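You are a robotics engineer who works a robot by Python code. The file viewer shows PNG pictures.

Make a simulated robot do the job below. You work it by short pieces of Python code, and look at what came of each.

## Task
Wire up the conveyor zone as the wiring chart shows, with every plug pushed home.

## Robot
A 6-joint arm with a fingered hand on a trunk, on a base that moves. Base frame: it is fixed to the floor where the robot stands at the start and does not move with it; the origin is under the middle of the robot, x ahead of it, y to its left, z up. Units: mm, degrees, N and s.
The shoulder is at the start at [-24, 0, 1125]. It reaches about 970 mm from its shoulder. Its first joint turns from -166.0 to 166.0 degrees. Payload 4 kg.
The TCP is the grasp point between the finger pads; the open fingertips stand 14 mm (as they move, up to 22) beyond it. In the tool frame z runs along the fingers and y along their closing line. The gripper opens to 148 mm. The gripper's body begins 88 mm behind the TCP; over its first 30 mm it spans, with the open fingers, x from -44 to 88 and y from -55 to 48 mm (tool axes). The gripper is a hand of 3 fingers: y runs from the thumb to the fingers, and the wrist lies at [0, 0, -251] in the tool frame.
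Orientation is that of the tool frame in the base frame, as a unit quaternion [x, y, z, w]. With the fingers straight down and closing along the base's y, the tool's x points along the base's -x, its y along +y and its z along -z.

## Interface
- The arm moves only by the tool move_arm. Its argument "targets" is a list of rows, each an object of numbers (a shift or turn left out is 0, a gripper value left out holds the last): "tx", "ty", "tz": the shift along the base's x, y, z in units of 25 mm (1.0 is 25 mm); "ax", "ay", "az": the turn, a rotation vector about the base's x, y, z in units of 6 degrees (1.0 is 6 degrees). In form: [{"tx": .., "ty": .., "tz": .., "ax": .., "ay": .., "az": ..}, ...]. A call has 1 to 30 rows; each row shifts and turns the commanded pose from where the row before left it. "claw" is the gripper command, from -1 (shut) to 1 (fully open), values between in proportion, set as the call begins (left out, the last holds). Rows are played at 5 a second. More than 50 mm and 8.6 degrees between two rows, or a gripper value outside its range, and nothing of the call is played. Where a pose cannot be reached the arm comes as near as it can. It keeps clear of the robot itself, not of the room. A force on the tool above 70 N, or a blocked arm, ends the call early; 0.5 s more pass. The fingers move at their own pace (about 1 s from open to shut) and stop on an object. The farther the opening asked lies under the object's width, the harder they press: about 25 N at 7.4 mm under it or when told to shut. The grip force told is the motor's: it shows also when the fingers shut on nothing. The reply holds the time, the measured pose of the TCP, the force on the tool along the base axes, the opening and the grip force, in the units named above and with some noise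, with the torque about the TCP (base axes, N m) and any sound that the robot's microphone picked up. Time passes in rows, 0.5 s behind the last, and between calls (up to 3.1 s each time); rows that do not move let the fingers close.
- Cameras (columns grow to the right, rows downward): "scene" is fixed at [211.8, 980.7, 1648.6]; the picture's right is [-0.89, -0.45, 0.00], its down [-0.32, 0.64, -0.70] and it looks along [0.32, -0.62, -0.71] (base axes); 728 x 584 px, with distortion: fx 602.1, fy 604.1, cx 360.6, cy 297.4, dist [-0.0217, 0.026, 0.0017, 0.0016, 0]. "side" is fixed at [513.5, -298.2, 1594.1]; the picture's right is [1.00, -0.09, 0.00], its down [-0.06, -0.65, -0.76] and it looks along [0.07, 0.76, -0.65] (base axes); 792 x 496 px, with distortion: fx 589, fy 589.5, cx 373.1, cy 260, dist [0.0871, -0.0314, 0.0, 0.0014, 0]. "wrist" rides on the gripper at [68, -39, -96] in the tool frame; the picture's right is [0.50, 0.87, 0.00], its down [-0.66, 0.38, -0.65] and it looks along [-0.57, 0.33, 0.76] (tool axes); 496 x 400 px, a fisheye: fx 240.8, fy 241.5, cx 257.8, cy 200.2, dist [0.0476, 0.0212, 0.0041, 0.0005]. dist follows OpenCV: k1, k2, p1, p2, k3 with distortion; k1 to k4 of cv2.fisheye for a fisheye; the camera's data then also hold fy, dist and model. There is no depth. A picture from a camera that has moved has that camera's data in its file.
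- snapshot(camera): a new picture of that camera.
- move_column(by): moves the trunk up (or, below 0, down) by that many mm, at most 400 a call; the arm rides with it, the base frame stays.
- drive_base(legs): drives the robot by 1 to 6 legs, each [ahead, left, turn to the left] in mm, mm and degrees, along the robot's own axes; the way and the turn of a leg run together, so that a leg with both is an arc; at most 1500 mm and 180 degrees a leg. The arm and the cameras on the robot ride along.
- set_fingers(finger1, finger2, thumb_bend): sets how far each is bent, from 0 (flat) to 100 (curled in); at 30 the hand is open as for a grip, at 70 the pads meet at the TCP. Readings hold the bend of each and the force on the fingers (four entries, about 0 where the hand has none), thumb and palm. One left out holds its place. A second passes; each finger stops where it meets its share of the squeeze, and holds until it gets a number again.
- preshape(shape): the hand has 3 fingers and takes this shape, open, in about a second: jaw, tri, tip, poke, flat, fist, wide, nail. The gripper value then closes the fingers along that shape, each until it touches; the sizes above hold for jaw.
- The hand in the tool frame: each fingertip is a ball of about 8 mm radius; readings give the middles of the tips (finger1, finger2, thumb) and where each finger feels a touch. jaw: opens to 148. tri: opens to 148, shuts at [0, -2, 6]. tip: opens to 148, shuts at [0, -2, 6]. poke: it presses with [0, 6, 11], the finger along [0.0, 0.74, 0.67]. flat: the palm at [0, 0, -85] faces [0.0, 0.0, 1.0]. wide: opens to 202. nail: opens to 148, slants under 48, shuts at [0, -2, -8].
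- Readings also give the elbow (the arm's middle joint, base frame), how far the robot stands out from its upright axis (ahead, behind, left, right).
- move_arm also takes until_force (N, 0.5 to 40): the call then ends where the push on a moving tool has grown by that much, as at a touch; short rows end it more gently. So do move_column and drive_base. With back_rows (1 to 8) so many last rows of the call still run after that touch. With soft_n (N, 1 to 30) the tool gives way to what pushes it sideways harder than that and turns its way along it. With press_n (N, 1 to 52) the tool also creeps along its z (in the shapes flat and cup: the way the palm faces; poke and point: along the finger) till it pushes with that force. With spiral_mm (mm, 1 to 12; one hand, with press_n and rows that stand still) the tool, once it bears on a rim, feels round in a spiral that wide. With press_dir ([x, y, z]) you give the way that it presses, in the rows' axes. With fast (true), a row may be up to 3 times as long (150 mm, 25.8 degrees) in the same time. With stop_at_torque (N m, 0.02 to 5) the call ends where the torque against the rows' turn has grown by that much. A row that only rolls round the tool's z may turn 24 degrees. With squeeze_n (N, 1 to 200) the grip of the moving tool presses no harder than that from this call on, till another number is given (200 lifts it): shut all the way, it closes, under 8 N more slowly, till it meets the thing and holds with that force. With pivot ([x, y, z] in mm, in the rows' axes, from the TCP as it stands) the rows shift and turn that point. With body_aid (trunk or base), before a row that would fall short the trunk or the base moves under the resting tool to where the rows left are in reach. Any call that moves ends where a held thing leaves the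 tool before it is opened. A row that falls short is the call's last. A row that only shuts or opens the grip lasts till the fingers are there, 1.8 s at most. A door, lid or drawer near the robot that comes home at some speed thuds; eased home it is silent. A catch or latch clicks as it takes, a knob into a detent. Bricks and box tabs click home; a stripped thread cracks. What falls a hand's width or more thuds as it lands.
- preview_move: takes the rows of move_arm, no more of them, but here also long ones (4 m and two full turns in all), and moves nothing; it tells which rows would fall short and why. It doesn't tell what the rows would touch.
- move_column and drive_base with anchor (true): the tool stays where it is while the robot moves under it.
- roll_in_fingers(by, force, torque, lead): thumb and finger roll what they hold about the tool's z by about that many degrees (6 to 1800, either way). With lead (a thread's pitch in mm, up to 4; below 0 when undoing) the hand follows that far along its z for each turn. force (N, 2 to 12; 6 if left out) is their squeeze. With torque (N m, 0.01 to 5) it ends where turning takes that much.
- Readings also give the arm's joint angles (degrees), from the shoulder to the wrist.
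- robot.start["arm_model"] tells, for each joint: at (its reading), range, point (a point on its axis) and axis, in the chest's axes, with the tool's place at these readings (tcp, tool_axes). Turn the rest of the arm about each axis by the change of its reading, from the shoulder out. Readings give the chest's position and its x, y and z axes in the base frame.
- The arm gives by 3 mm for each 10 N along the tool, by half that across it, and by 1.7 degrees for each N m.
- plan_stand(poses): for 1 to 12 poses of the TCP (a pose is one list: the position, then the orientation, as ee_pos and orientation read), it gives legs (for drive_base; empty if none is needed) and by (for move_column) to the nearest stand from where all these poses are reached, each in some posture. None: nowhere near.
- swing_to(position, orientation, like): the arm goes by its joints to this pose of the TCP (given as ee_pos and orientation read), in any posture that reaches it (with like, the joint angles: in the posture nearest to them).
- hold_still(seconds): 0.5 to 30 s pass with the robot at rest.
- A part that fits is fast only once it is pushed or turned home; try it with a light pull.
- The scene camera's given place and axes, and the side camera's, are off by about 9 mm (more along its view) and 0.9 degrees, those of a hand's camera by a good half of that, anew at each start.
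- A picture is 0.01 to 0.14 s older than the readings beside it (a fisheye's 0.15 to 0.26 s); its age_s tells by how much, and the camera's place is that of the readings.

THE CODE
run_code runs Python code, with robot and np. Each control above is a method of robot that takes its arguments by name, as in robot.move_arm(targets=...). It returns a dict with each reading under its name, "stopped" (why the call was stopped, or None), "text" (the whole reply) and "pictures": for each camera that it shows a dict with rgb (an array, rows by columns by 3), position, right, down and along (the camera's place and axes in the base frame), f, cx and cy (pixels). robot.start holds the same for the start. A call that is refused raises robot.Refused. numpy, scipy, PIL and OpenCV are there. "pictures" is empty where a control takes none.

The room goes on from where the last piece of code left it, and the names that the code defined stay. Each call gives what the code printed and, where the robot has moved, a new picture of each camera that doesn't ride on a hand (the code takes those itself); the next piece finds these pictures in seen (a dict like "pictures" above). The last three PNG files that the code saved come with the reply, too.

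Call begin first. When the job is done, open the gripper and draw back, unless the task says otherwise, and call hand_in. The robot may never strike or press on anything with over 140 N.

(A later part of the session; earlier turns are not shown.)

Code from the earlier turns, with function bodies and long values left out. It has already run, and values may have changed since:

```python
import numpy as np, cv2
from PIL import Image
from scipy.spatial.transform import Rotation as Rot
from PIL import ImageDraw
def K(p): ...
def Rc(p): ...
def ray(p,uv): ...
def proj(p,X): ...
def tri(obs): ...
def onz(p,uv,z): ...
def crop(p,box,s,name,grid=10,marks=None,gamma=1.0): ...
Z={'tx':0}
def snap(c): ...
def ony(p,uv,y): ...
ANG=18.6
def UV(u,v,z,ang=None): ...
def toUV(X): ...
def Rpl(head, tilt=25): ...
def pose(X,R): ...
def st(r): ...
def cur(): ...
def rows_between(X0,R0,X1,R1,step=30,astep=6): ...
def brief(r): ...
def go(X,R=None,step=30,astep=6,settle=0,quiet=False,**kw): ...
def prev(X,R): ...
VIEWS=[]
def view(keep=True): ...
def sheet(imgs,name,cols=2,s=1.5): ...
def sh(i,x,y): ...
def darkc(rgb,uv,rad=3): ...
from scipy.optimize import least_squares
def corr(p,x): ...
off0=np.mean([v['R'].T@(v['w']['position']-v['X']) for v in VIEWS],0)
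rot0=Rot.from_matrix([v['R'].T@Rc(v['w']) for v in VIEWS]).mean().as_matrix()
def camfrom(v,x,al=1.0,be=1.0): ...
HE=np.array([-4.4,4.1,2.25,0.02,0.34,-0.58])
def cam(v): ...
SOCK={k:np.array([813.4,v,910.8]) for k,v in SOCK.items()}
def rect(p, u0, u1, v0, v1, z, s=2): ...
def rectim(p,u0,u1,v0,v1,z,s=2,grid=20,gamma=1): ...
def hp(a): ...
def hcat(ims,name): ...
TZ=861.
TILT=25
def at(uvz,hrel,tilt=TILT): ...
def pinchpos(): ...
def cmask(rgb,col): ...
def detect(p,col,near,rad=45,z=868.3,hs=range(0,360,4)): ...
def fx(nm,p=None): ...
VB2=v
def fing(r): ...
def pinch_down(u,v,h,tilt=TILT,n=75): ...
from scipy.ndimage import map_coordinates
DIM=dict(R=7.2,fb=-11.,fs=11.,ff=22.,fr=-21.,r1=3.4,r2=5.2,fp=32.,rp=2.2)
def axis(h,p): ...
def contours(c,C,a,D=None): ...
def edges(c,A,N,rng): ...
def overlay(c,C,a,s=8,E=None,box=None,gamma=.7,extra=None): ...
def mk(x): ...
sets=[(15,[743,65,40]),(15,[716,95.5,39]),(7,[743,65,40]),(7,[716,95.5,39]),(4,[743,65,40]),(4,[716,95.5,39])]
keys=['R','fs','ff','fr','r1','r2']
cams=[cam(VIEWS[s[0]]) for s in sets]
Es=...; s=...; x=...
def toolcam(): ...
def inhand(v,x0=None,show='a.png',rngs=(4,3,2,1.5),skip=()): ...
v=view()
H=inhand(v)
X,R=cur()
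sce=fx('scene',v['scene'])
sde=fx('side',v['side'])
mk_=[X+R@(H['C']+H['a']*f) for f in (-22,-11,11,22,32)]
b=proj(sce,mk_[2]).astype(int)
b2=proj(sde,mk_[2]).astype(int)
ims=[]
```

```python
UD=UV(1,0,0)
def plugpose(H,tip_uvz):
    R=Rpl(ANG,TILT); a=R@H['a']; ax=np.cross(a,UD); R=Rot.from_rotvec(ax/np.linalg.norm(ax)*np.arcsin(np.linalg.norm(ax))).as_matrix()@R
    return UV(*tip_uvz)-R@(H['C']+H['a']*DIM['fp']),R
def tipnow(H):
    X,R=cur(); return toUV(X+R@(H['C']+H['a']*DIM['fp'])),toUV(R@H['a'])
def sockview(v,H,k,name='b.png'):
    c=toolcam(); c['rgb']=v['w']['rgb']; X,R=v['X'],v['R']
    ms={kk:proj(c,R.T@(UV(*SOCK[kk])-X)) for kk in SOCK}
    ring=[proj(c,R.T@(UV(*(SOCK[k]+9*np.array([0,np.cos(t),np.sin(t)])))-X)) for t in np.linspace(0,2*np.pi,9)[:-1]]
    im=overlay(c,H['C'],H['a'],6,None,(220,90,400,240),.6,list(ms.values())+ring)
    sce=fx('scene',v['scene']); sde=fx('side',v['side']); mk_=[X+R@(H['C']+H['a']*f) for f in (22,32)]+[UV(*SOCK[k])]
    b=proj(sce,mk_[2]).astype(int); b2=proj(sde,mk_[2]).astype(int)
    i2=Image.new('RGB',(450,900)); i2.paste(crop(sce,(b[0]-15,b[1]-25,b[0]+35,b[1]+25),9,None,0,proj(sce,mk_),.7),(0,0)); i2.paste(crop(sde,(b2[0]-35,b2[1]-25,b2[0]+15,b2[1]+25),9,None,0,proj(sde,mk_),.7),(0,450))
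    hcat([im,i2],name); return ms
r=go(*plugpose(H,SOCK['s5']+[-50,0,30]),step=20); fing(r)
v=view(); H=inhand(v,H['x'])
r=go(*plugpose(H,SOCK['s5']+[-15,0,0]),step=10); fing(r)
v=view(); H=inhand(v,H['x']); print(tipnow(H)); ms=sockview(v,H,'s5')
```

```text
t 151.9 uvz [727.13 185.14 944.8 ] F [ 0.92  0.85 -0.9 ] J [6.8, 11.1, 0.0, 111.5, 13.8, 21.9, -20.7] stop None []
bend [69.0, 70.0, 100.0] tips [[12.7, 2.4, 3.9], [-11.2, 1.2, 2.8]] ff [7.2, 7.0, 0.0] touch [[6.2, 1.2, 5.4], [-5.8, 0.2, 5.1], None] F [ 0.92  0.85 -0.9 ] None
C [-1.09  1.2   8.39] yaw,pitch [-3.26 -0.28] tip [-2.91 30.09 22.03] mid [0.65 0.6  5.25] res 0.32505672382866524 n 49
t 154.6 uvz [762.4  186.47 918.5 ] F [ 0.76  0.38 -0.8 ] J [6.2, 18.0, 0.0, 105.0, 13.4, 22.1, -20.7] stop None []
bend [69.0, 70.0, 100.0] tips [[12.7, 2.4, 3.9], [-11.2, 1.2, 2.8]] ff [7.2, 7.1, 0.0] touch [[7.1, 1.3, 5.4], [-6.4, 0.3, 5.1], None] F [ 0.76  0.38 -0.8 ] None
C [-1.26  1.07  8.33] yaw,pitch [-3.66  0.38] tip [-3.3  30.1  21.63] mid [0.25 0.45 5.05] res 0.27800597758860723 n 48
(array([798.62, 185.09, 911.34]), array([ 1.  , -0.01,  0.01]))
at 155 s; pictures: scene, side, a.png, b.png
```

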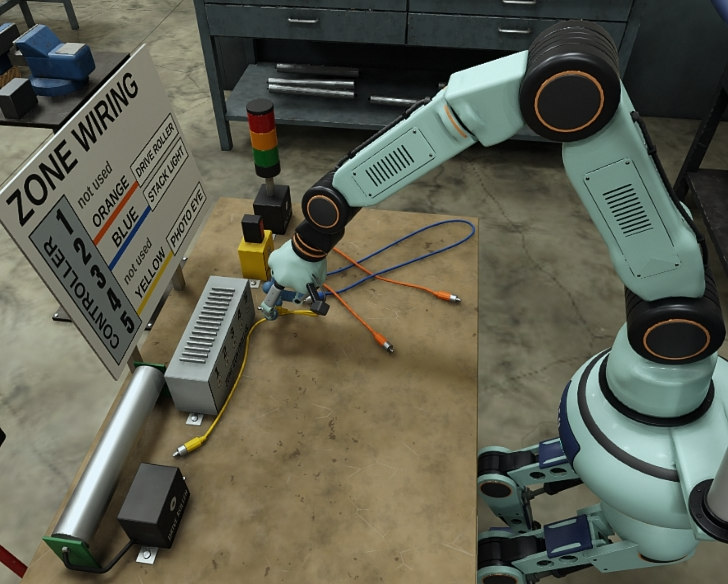

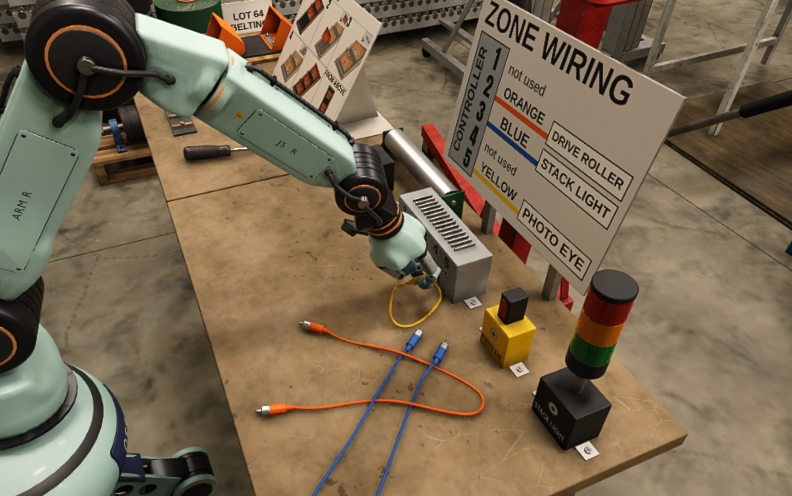

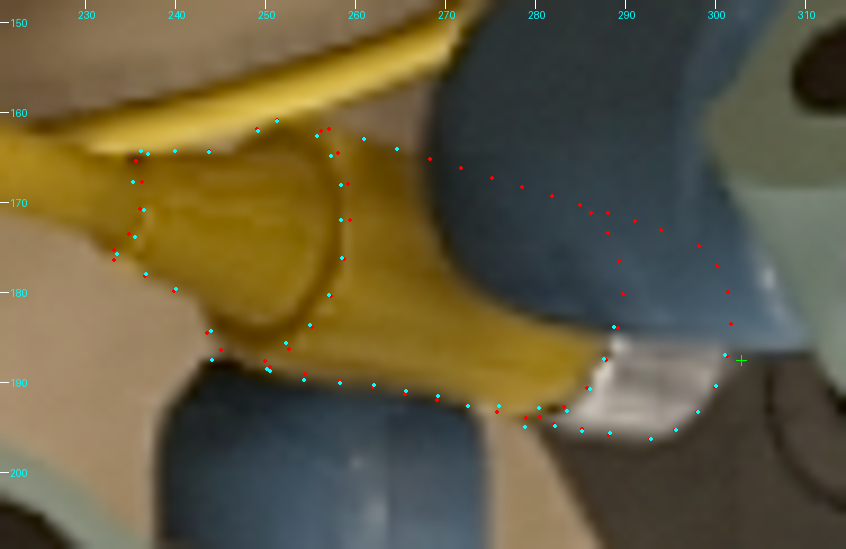

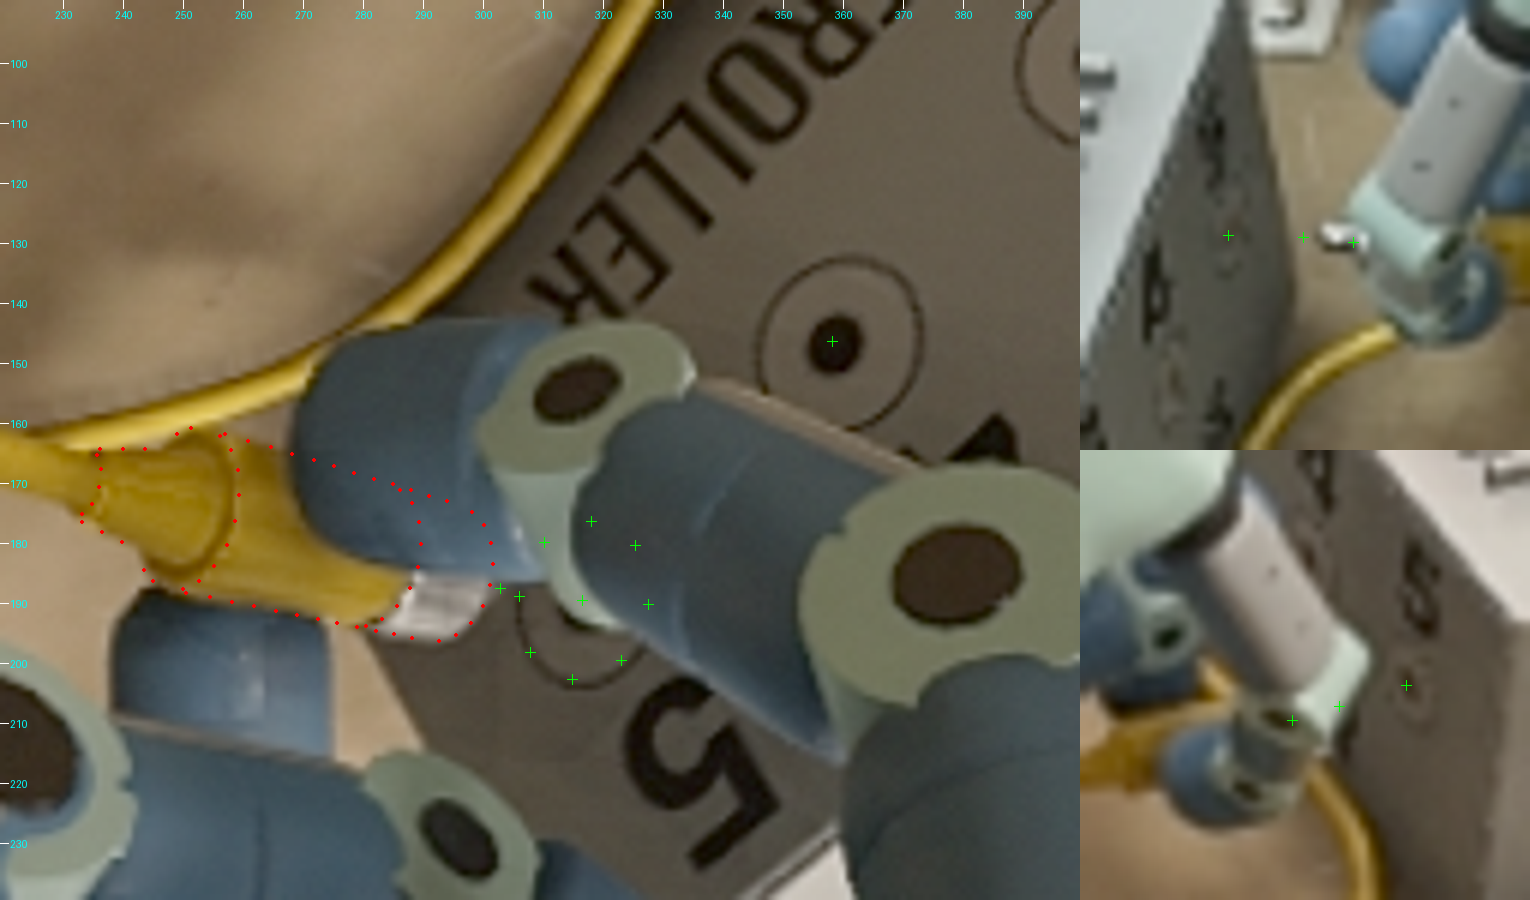

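```python
def inhand(v,x0=None,show='a.png',rngs=(4,3,2,1.5),skip=()):
    c=toolcam(); c['rgb']=v['w']['rgb']; r=v['r']; ft=np.array(r['fingertips']); tc=r.get('touch')
    fm=(ft[0]+ft[1])/2
    mid=(np.array(tc[0])+np.array(tc[1]))/2 if tc and tc[0] and tc[1] else fm+[0,-1,2]
    mx=(mid[0]+fm[0])/2
    R0=Rpl(0,TILT)
    def mk(x):
        a=R0.T@axis(x[3],x[4]); C=np.array(x[:3]); t=(mid-C)[1:]@a[1:]; C[0]=mx-a[0]*t
        return C,a
    x=np.r_[mid+[0,0,1.5],0,0] if x0 is None else np.array(x0,float)
    seg=np.array([ft[0]+t*np.array([16,10,-13.]) for t in np.linspace(0,1.3,8)])
    sp=proj(c,seg); sr=np.array([c['f']*8.6/np.linalg.norm(q-c['position']) for q in seg])
    for rng in rngs:
        nm,A,N=contours(c,*mk(x)); E,m=edges(c,A,N,rng)
        vis=np.array([np.all(np.linalg.norm(sp-a,axis=1)>sr+1) for a in A])
        W=(m>0.8)*vis*np.array([0 if n in skip else .5 if n in('end','rear') else 1 for n in nm])
        def f(x):
            C,a=mk(x); dd=(mid-C); dd=dd-a*(dd@a)
            return np.r_[((contours(c,C,a)[1]-E)*N).sum(1)*W, x[0]-mx, dd[1:]/3, x[3:]/25]
        s=least_squares(f,x,loss='cauchy',f_scale=.7); x=s.x
    C,a=mk(x); print('C',C,'yaw,pitch',x[3:],'tip',C+a*DIM['fp'],'mid',mid,'res %.2f'%np.median(np.abs(s.fun[:len(W)][W>0])),'n',(W>0).sum())
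    im=overlay(c,C,a,9,E[W>0])
    if show: im.save(show)
    return dict(C=C,a=a,x=x,im=im)
for vv in VIEWS[-3:]: H=inhand(vv,show=None)
print(tipnow(H))
r=go(*plugpose(H,SOCK['s5']+[-6,0,0]),step=4,settle=1); print(tipnow(H))
def fwd(d,step=1,**kw):
    n=int(np.ceil(abs(d)/step)); s=UD*d/n/25
    r=st(robot.move_arm(targets=[{'tx':float(s[0]),'ty':float(s[1])}]*n,**kw)); return r
r=fwd(14,1,until_force=4); print(tipnow(H)); fing(r); print(r['text'].split('\n')[-2:])
v=view(); fing(v['r']); H2=inhand(v,H['x']); print(tipnow(H2)); ms=sockview(v,H2,'s5')
```

```text
C [0.71 1.23 5.79] yaw,pitch [-1.25 -0.86] tip [ 0.01 30.02 19.75] mid [0.7  0.65 5.1 ] res 0.34 n 45
C [ 0.74 -0.1   5.43] yaw,pitch [-4.13 -2.13] tip [-1.56 28.3  19.99] mid [0.65 0.6  5.25] res 0.29 n 47
C [ 0.54 -0.27  5.35] yaw,pitch [-4.34 -1.3 ] tip [-1.88 28.34 19.49] mid [0.25 0.45 5.05] res 0.39 n 49
(array([796.04, 186.36, 912.53]), array([ 1.  , -0.02, -0.02]))
t 156.1 uvz [772.58 185.68 914.5 ] F [-0.16 -0.47  0.7 ] J [6.4, 19.3, 0.0, 103.5, 15.8, 21.7, -24.0] stop None []
(array([806.65, 186.35, 909.51]), array([ 1., -0., -0.]))
(array([817.67, 186.44, 912.1 ]), array([ 1., -0.,  0.]))
bend [70.0, 71.0, 100.0] tips [[11.9, -0.2, 4.3], [-10.3, -0.9, 2.0]] ff [8.1, 7.5, 0.0] touch [[6.9, -1.1, 4.7], [-6.5, -1.4, 4.1], None] F [-1.99  0.04  1.1 ] stopped in row 14: the force on the tool changed by as much as was asked; the commanded pose now lies on the row's line, as far along as the tool got
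['chest axes: [[0.934, 0.3082, -0.1806], [-0.3134, 0.9496, 0.0], [0.1715, 0.0566, 0.9836]]', "stopped in row 14: the force on the tool changed by as much as was asked; the commanded pose now lies on the row's line, as far along as the tool got"]
bend [70.0, 71.0, 100.0] tips [[11.9, -0.2, 4.3], [-10.3, -0.9, 2.0]] ff [8.3, 7.6, 0.1] touch [[7.1, -0.7, 4.8], [-6.0, -1.5, 4.2], None] F [-1.25  0.27  0.66] None
C [ 0.68 -1.54  5.42] yaw,pitch [-4.67 -0.3 ] tip [-1.93 27.3  19.05] mid [ 0.55 -1.1   4.5 ] res 0.28 n 46
(array([816.55, 186.31, 911.83]), array([ 1.  , -0.01,  0.02]))
at 160 s; pictures: scene, side, a.png, b.png
```

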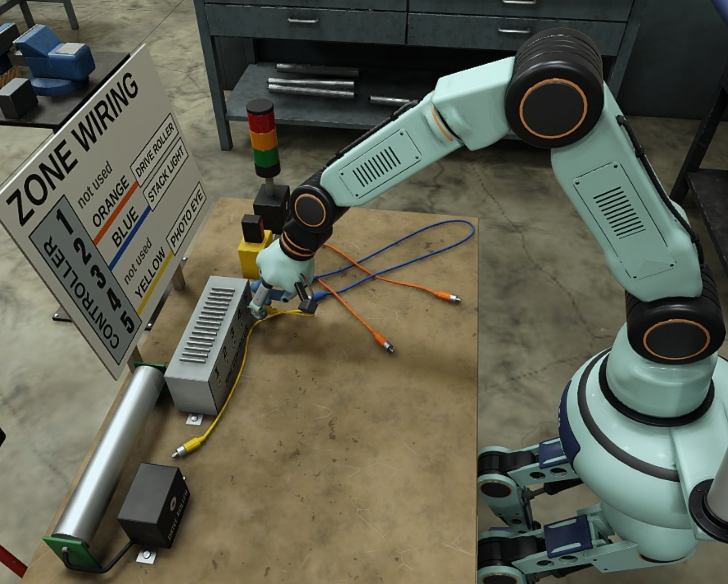

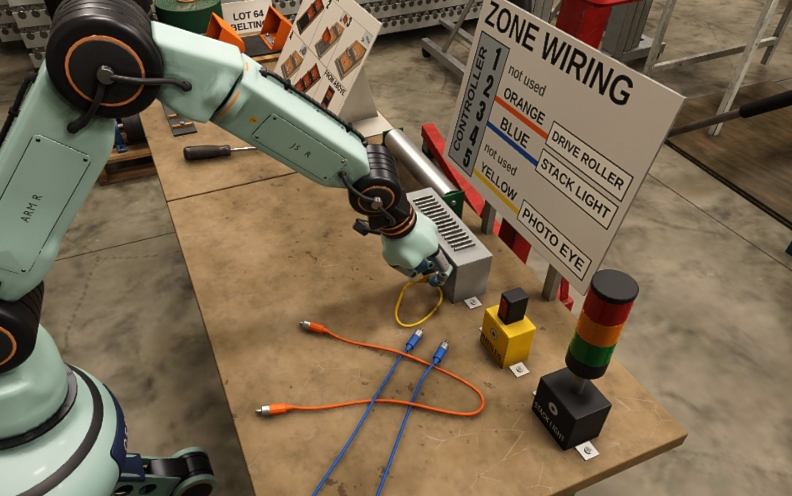

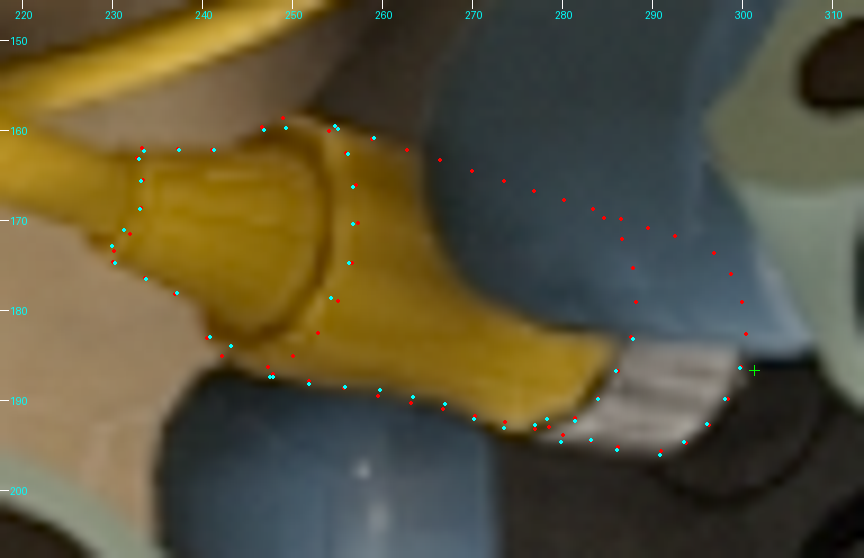

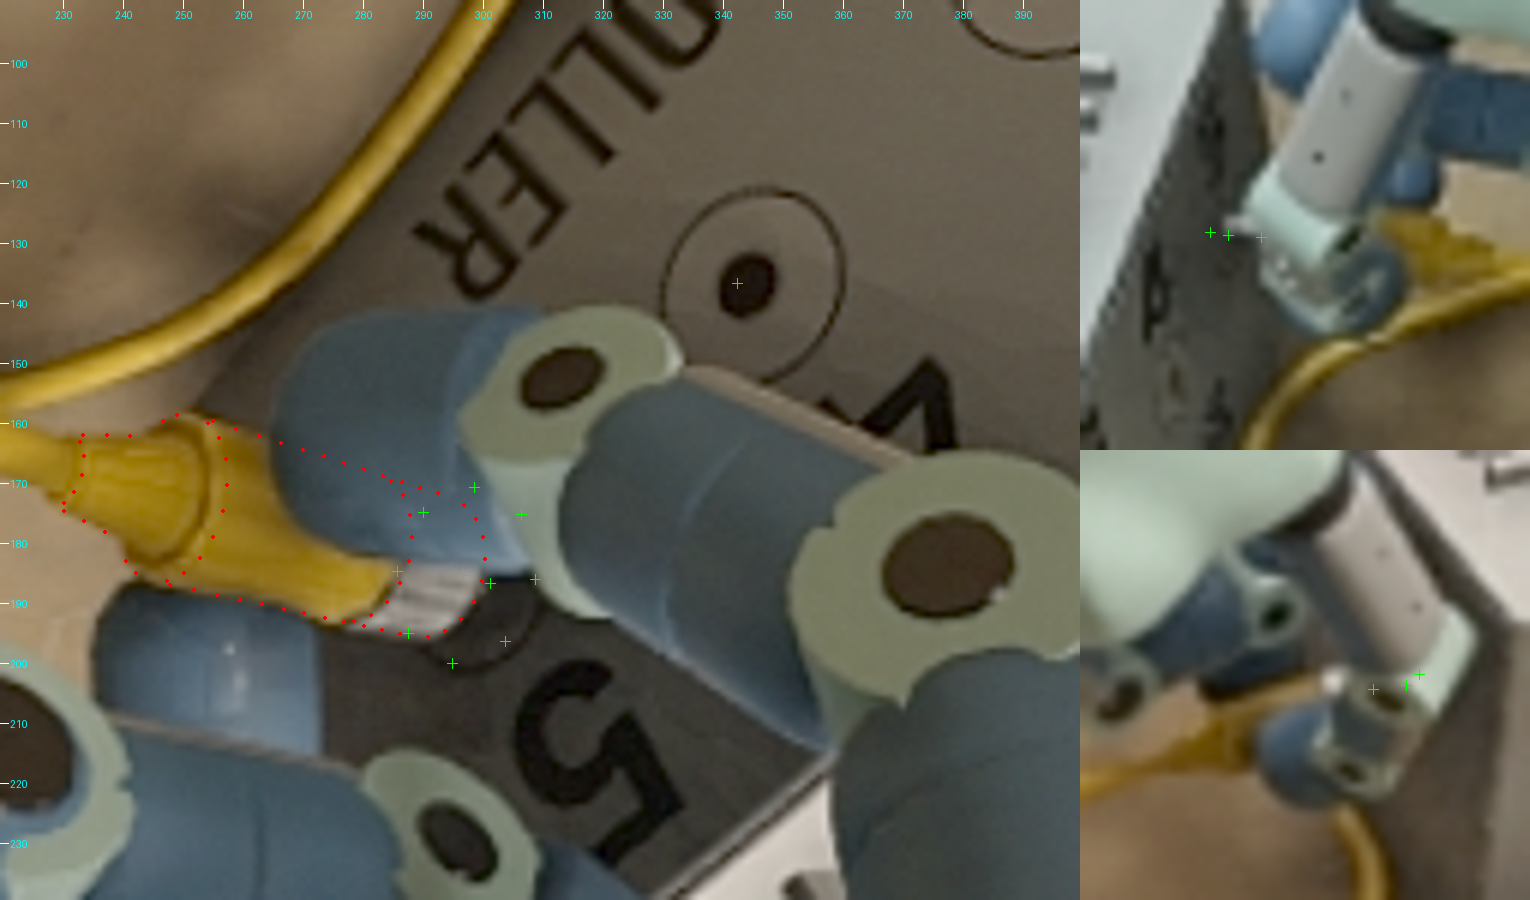

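```python
def pushstep(d,H):
    s=UD*d/2/25
    r=st(robot.move_arm(targets=[{'tx':float(s[0]),'ty':float(s[1])}]*2+[Z]*3))
    extra=[l for l in r['text'].split('\n') if ':' not in l or any(w in l.lower() for w in ('sound','click','hear'))]
    ft=np.array(r['fingertips'])[:2]
    print('tip',tipnow(H)[0],'F',toUV(r.get('mean force',r['contact_force'])),'ft',ft.mean(0),'ff',r['finger forces'][:2],extra,r['stopped']); return r
for i in range(4):
    r=pushstep(2,H)
    if toUV(r['mean force'])[0]<-10: break
v=view(); fing(v['r']); H2=inhand(v,H2['x']); print(tipnow(H2)); ms=sockview(v,H2,'s5')
```

```text
tip [818.19 186.79 912.11] F [-3.98 -0.02  0.65] ft [ 0.2  -1.15  2.45] ff [8.1, 7.7] [] None
tip [819.44 186.1  911.41] F [-5.5   0.37  0.54] ft [ 0.2  -1.7   2.45] ff [8.6, 7.9] [] None
tip [822.38 185.43 911.71] F [-7.07  0.43  0.66] ft [ 1.1  -2.05  1.85] ff [8.7, 8.0] [] None
tip [822.18 185.2  910.67] F [-8.17  0.85  1.21] ft [ 0.9  -3.05  2.2 ] ff [8.9, 8.2] [] None
bend [70.0, 72.0, 100.0] tips [[13.0, -2.4, 3.1], [-11.2, -3.7, 1.3]] ff [8.9, 8.2, 0.0] touch [[7.3, -2.9, 4.1], [-5.4, -4.1, 3.5], None] F [-8.29  0.49  0.82] None
C [ 0.96 -3.98  4.19] yaw,pitch [-8.04 -1.4 ] tip [-3.52 24.4  18.29] mid [ 0.95 -3.5   3.8 ] res 0.43 n 43
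(array([818.25, 183.27, 910.02]), array([ 1.  , -0.07, -0.01]))
at 165 s; pictures: scene, side, a.png, b.png
```

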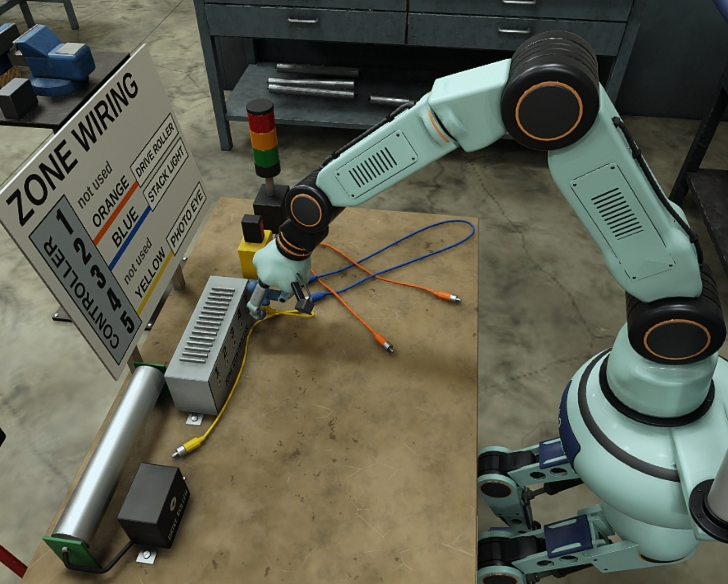

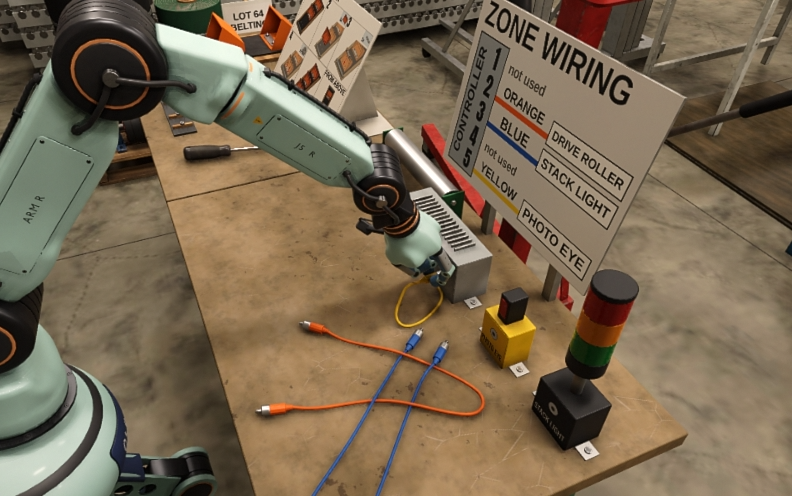

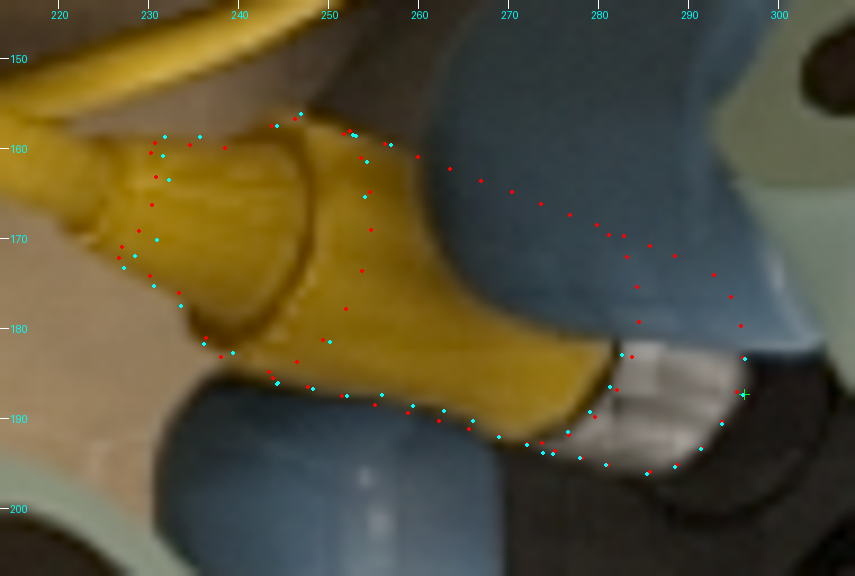

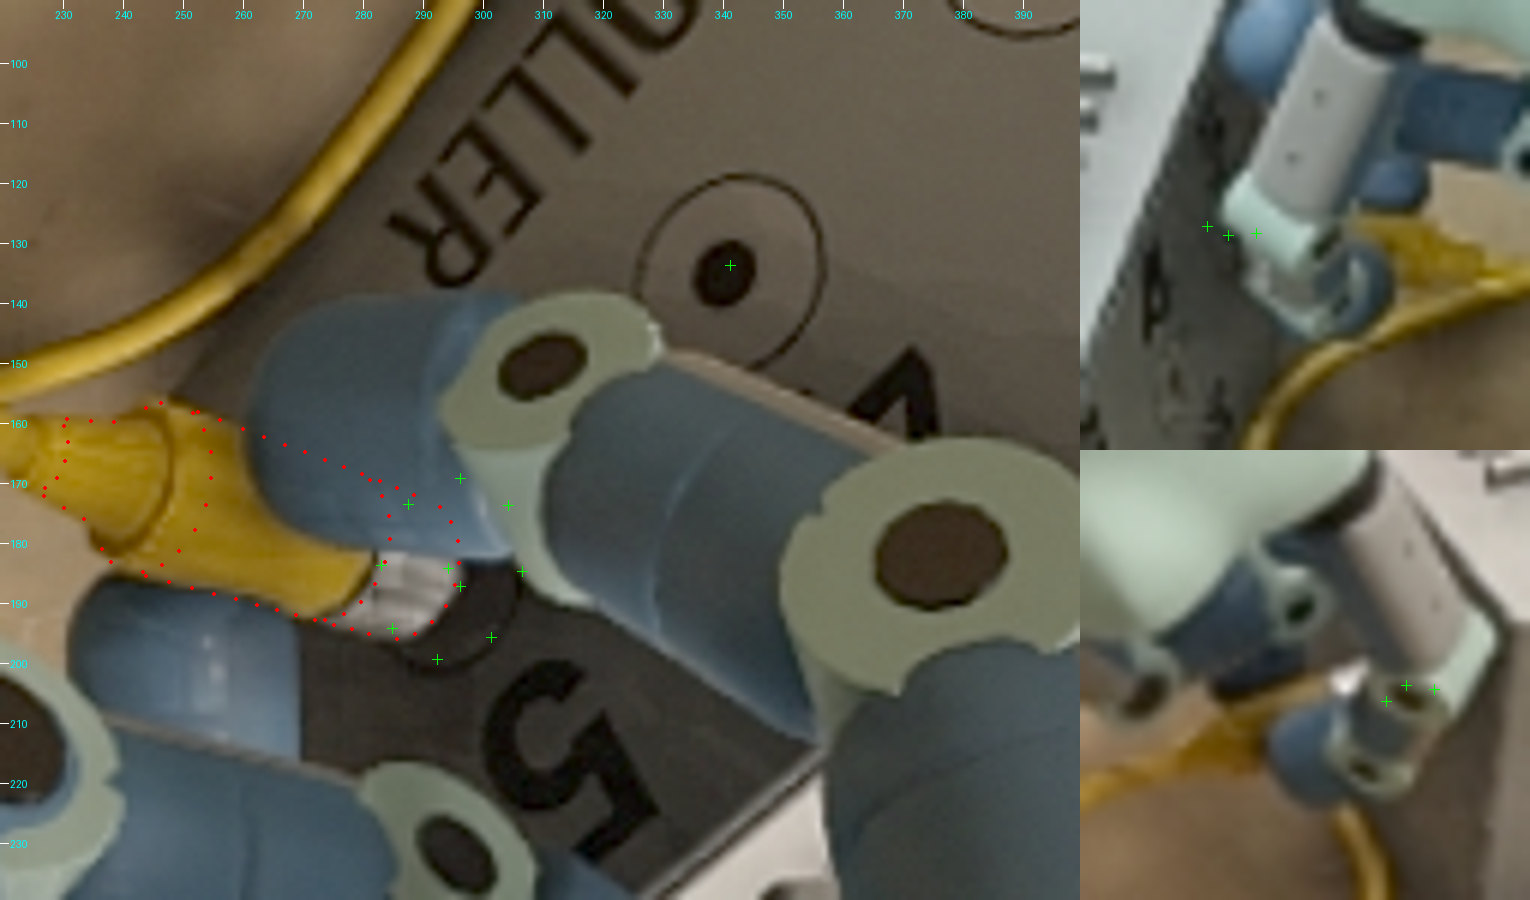

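```python
for i in range(4): r=pushstep(-3,H)
r=fwd(-5,2.5)
v=view(); fing(v['r']); H3=inhand(v,H['x']); print(tipnow(H3))
def probe(H,k,dv,dz,depth=9):
    r=go(*plugpose(H,SOCK[k]+[-5,dv,dz]),step=4,settle=1,quiet=True)
    r=fwd(5+depth,0.7,until_force=3.5); s=r['stopped']
    r=st(robot.hold_still(seconds=0.8)); F=toUV(r['mean force']); t=tipnow(H)[0]
    print('probe',dv,dz,'tip',t-SOCK[k],'F',F,'contact u %.1f'%(t[0]-SOCK[k][0]+F[0]/1.45),bool(s)); return r
r=probe(H3,'s5',-6,0); v=view(); H4=inhand(v,H3['x']); print(tipnow(H4)); ms=sockview(v,H4,'s5')
r=fwd(-8,2)
```

```text
tip [821.89 185.83 911.  ] F [-4.    0.08  0.85] ft [-0.1  -2.45  2.1 ] ff [8.8, 8.4] [] None
tip [819.64 186.37 911.  ] F [-1.51  0.57  0.  ] ft [ 0.25 -1.4   2.75] ff [8.4, 8.1] [] None
tip [817.54 186.62 910.47] F [ 1.04  0.44 -0.42] ft [0.05 1.1  2.9 ] ff [8.2, 7.8] [] None
tip [816.61 185.21 910.81] F [ 3.8   0.42 -0.12] ft [0.55 2.3  3.05] ff [7.8, 7.4] [] None
bend [69.0, 70.0, 100.0] tips [[11.7, 2.3, 3.6], [-11.2, 1.0, 2.4]] ff [7.1, 7.0, 0.1] touch [[6.9, 1.8, 5.2], [-5.4, 1.6, 5.1], None] F [ 0.33 -0.19 -0.39] None
C [0.6  0.07 6.02] yaw,pitch [-5.27  1.11] tip [-2.33 29.21 18.92] mid [0.75 1.7  5.15] res 0.51 n 47
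(array([810.02, 184.52, 912.69]), array([ 1.  , -0.02,  0.04]))
probe -6 0 tip [ 2.38 -5.59  0.73] F [-1.43  0.26  0.08] contact u 1.4 True
C [ 0.28 -1.17  6.33] yaw,pitch [-5.72 -1.84] tip [-2.91 27.24 20.71] mid [ 0.  -0.7  5.6] res 0.25 n 44
(array([814.77, 179.45, 909.09]), array([ 1.  , -0.  , -0.05]))
at 178 s; pictures: scene, side, a.png, b.png
```

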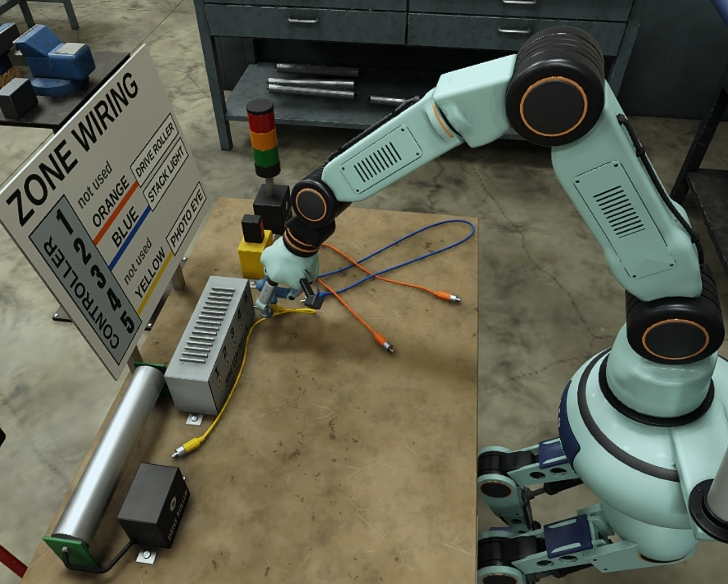

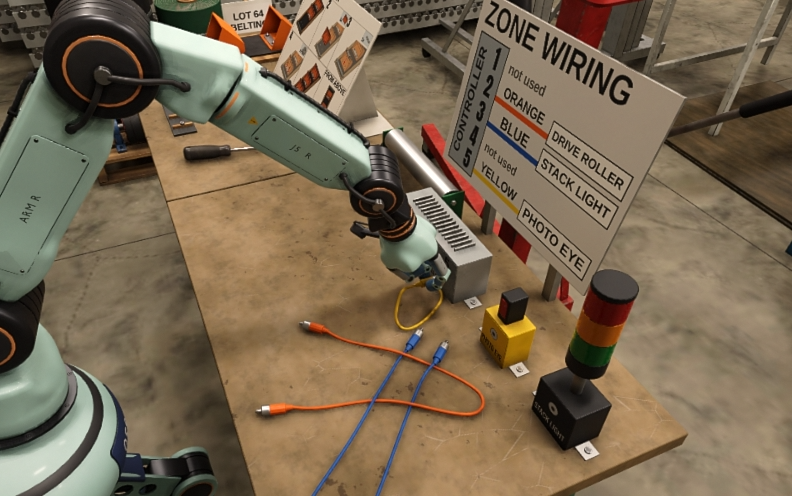

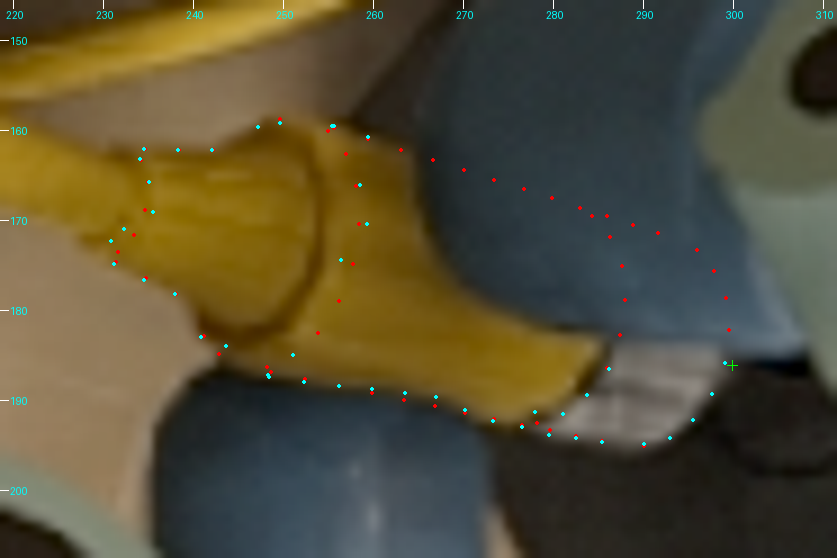

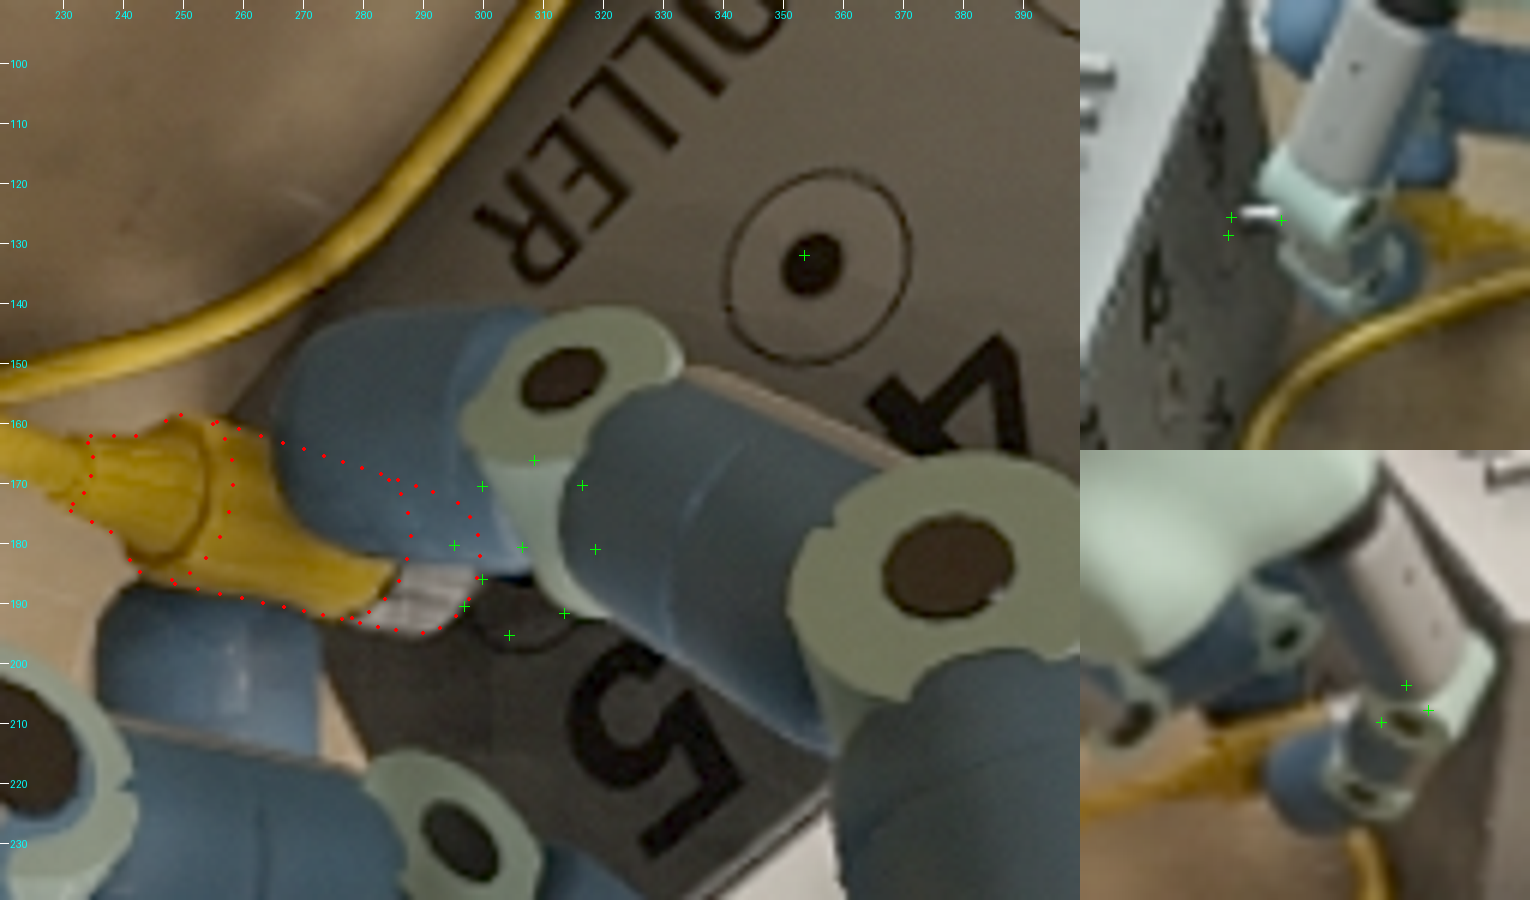

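```python
v=view(); H=inhand(v,H3['x'],show=None)
r=probe(H,'s5',0,0.3)
r=pushstep(3,H)
r=st(robot.set_fingers(finger1=80,finger2=80)); fing(r)
for i in range(8):
    r=pushstep(2,H)
    if toUV(r['mean force'])[0]<-15 or r['stopped']: break
v=view(); fing(v['r']); H2=inhand(v,H['x']+[0,-5,-2,0,0]); print(tipnow(H2)); ms=sockview(v,H2,'s5')
```

```text
C [ 0.37 -1.07  6.2 ] yaw,pitch [-5.49 -1.11] tip [-2.69 27.53 20.22] mid [ 0.15 -0.45  5.45] res 0.38 n 44
probe 0 0.3 tip [ 3.16 -1.44  0.72] F [-1.13  0.18 -0.2 ] contact u 2.4 True
tip [819.1  184.99 910.73] F [-4.19 -0.37  0.43] ft [ 0.55 -0.65  2.25] ff [7.7, 7.8] [] None
bend [70.0, 71.0, 100.0] tips [[11.9, 0.4, 2.6], [-10.8, -1.7, 1.9]] ff [11.9, 12.1, 0.0] touch [[7.3, -0.2, 4.1], [-6.3, -1.8, 6.5], None] F [-3.55 -0.17 -0.11] None
tip [820.27 186.39 911.79] F [-4.96 -0.58  0.27] ft [ 0.85 -2.    2.2 ] ff [12.1, 12.0] [] None
tip [820.86 186.28 910.16] F [-6.02 -0.86  0.5 ] ft [ 0.3  -2.75  1.95] ff [12.1, 12.1] [] None
tip [822.6  186.75 909.66] F [-7.   -0.37  0.89] ft [ 0.55 -2.9   1.55] ff [12.4, 12.3] [] None
tip [824.09 185.2  911.86] F [-8.94 -0.17  0.91] ft [ 0.25 -3.9   0.75] ff [12.7, 12.3] [] None
tip [824.87 184.35 910.15] F [-10.37  -0.8    0.52] ft [ 0.5  -4.55  1.25] ff [12.8, 12.8] [] None
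tip [825.89 184.54 910.95] F [-11.24  -0.43   1.16] ft [ 0.45 -5.3   1.6 ] ff [13.0, 12.9] [] None
tip [829.08 185.57 911.45] F [-12.95  -0.75   1.35] ft [ 1.   -6.8  -0.15] ff [13.0, 13.7] [] None
tip [831.3  184.6  911.89] F [-9.77 -0.47  0.55] ft [ 1.   -6.8  -0.15] ff [13.4, 14.1] ['heard: snap'] None
bend [72.0, 73.0, 100.0] tips [[12.5, -6.2, 1.4], [-10.5, -7.4, -1.7]] ff [13.4, 14.2, 0.0] touch [[7.0, -7.7, 2.0], [-6.8, -6.5, 5.5], None] F [-9.91 -0.89  1.07] None
C [ 0.4  -5.69  4.13] yaw,pitch [-5.8   0.58] tip [-2.83 23.3  17.29] mid [ 0.1  -7.1   3.75] res 0.27 n 33
(array([826.25, 183.98, 912.67]), array([ 1.  , -0.01,  0.03]))
at 195 s; pictures: scene, side, a.png, b.png
```

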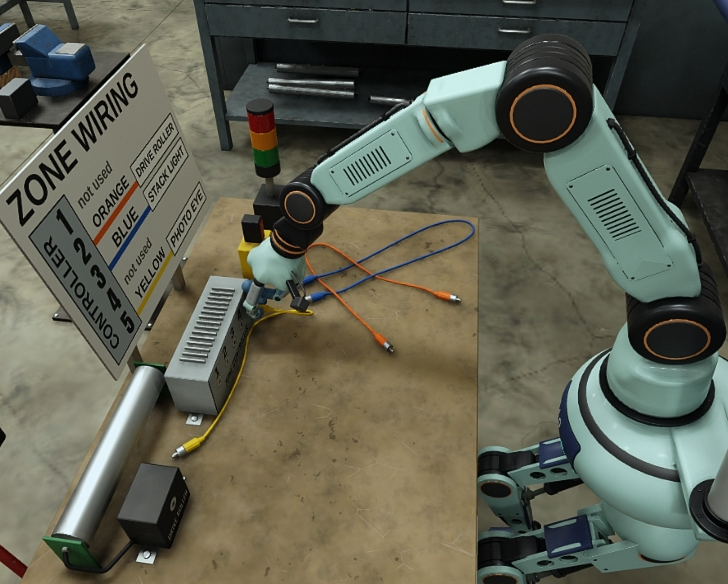

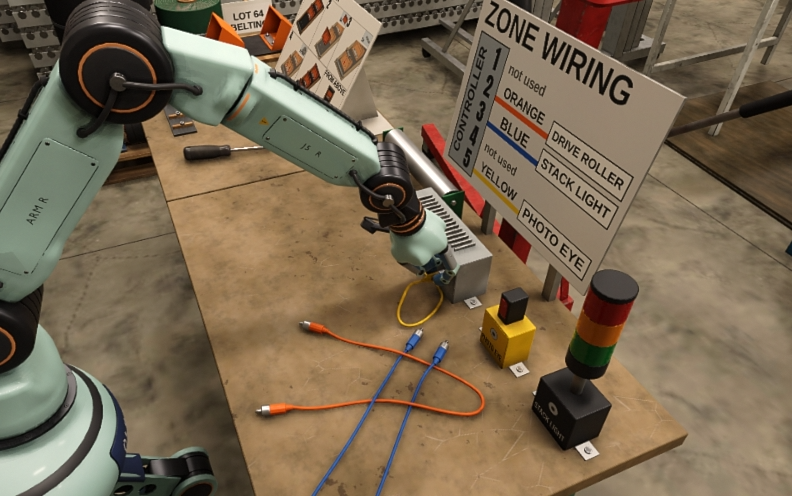

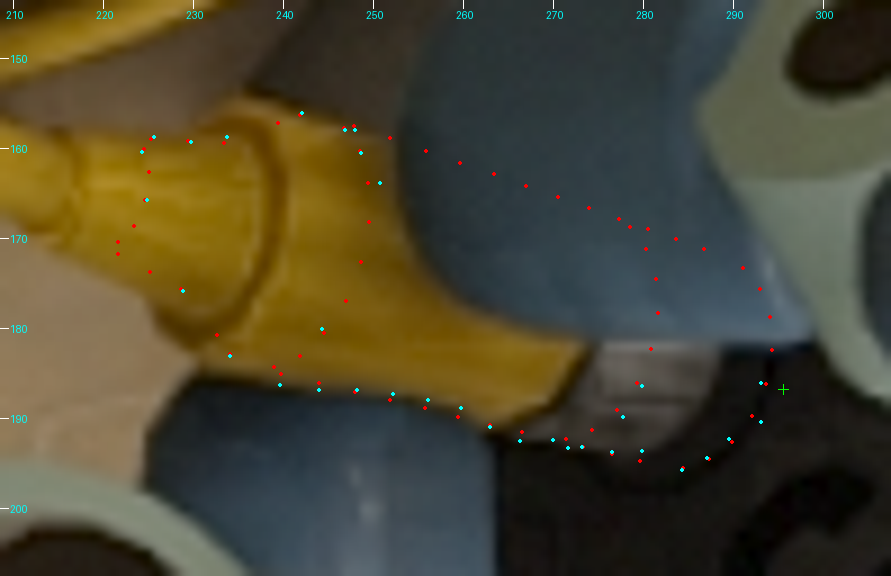

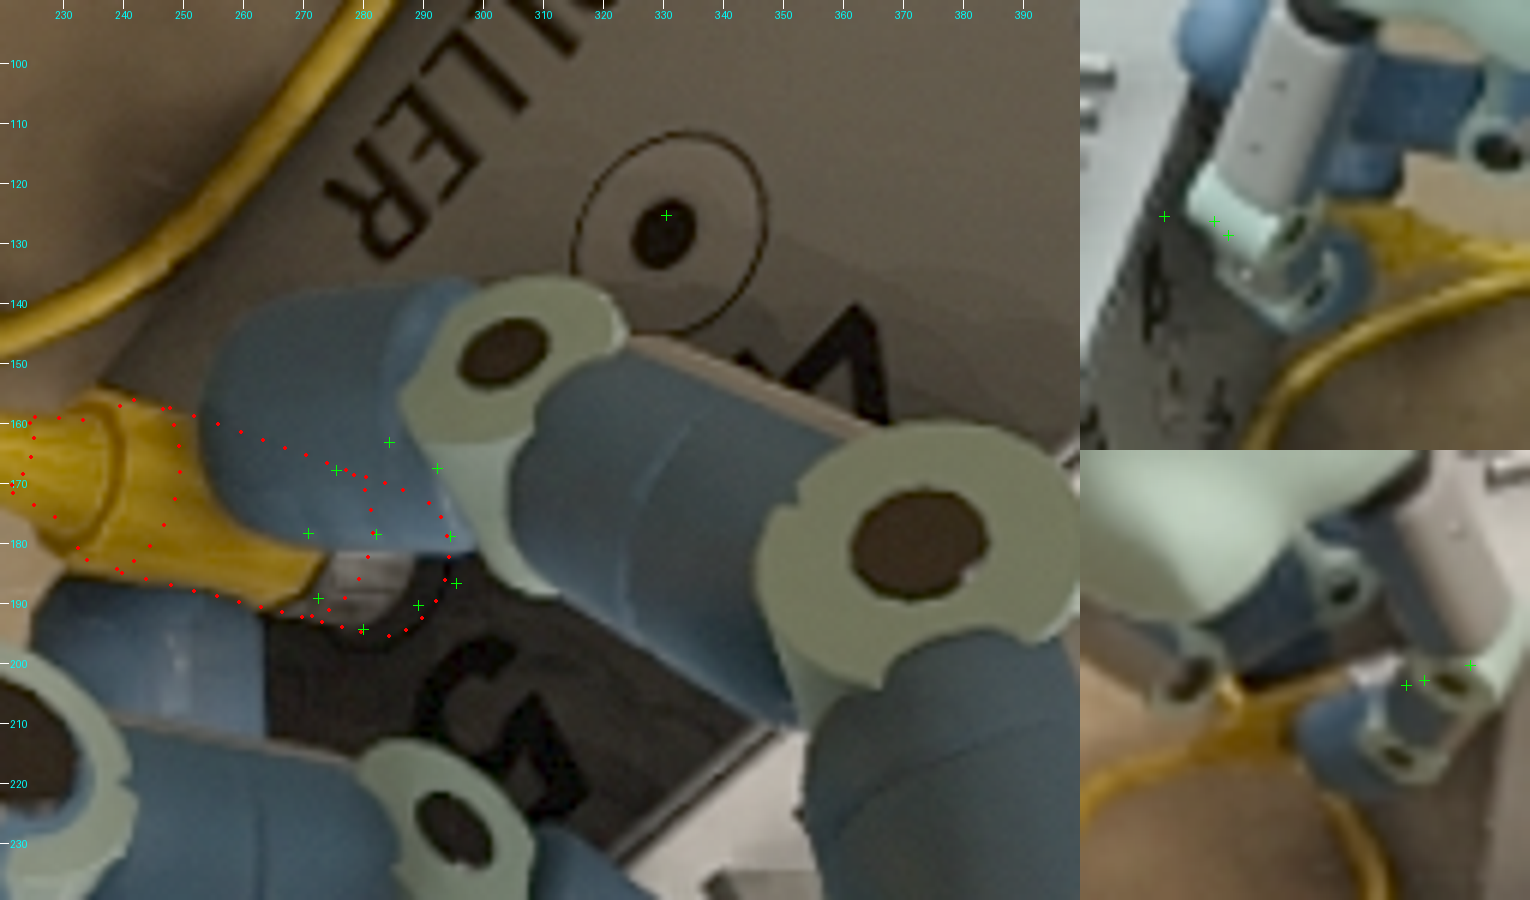

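```python
tiles=[crop(cam(v),(215,145,315,210),6,None,10,None,.45)]
for i in range(4):
    r=pushstep(2,H); vv=view(); tiles.append(crop(cam(vv),(215,145,315,210),6,None,10,None,.45))
    if toUV(r['mean force'])[0]<-15 or r['stopped']: break
def grid(tiles,name,cols=3):
    w=max(t.width for t in tiles);h=max(t.height for t in tiles)
    im=Image.new('RGB',(w*min(cols,len(tiles)),h*((len(tiles)+cols-1)//cols)))
    for i,t in enumerate(tiles): im.paste(t,(w*(i%cols),h*(i//cols)))
    im.save(name)
grid(tiles,'a.png')
```

```text
tip [832.72 184.73 910.14] F [-10.93   0.39   1.55] ft [ 1.   -6.8  -0.15] ff [13.7, 13.6] [] None
tip [834.14 186.15 910.64] F [-13.65  -0.09   1.25] ft [ 0.65 -7.    0.3 ] ff [14.1, 14.0] [] None
tip [835.73 184.67 911.25] F [-14.8    0.06   2.86] ft [ 0.25 -7.7   0.  ] ff [14.5, 14.4] [] None
tip [836.15 185.58 911.95] F [-15.34  -0.21   2.63] ft [ 0.7  -8.65 -0.7 ] ff [14.6, 14.6] [] None
at 201 s; pictures: scene, side, a.png
```

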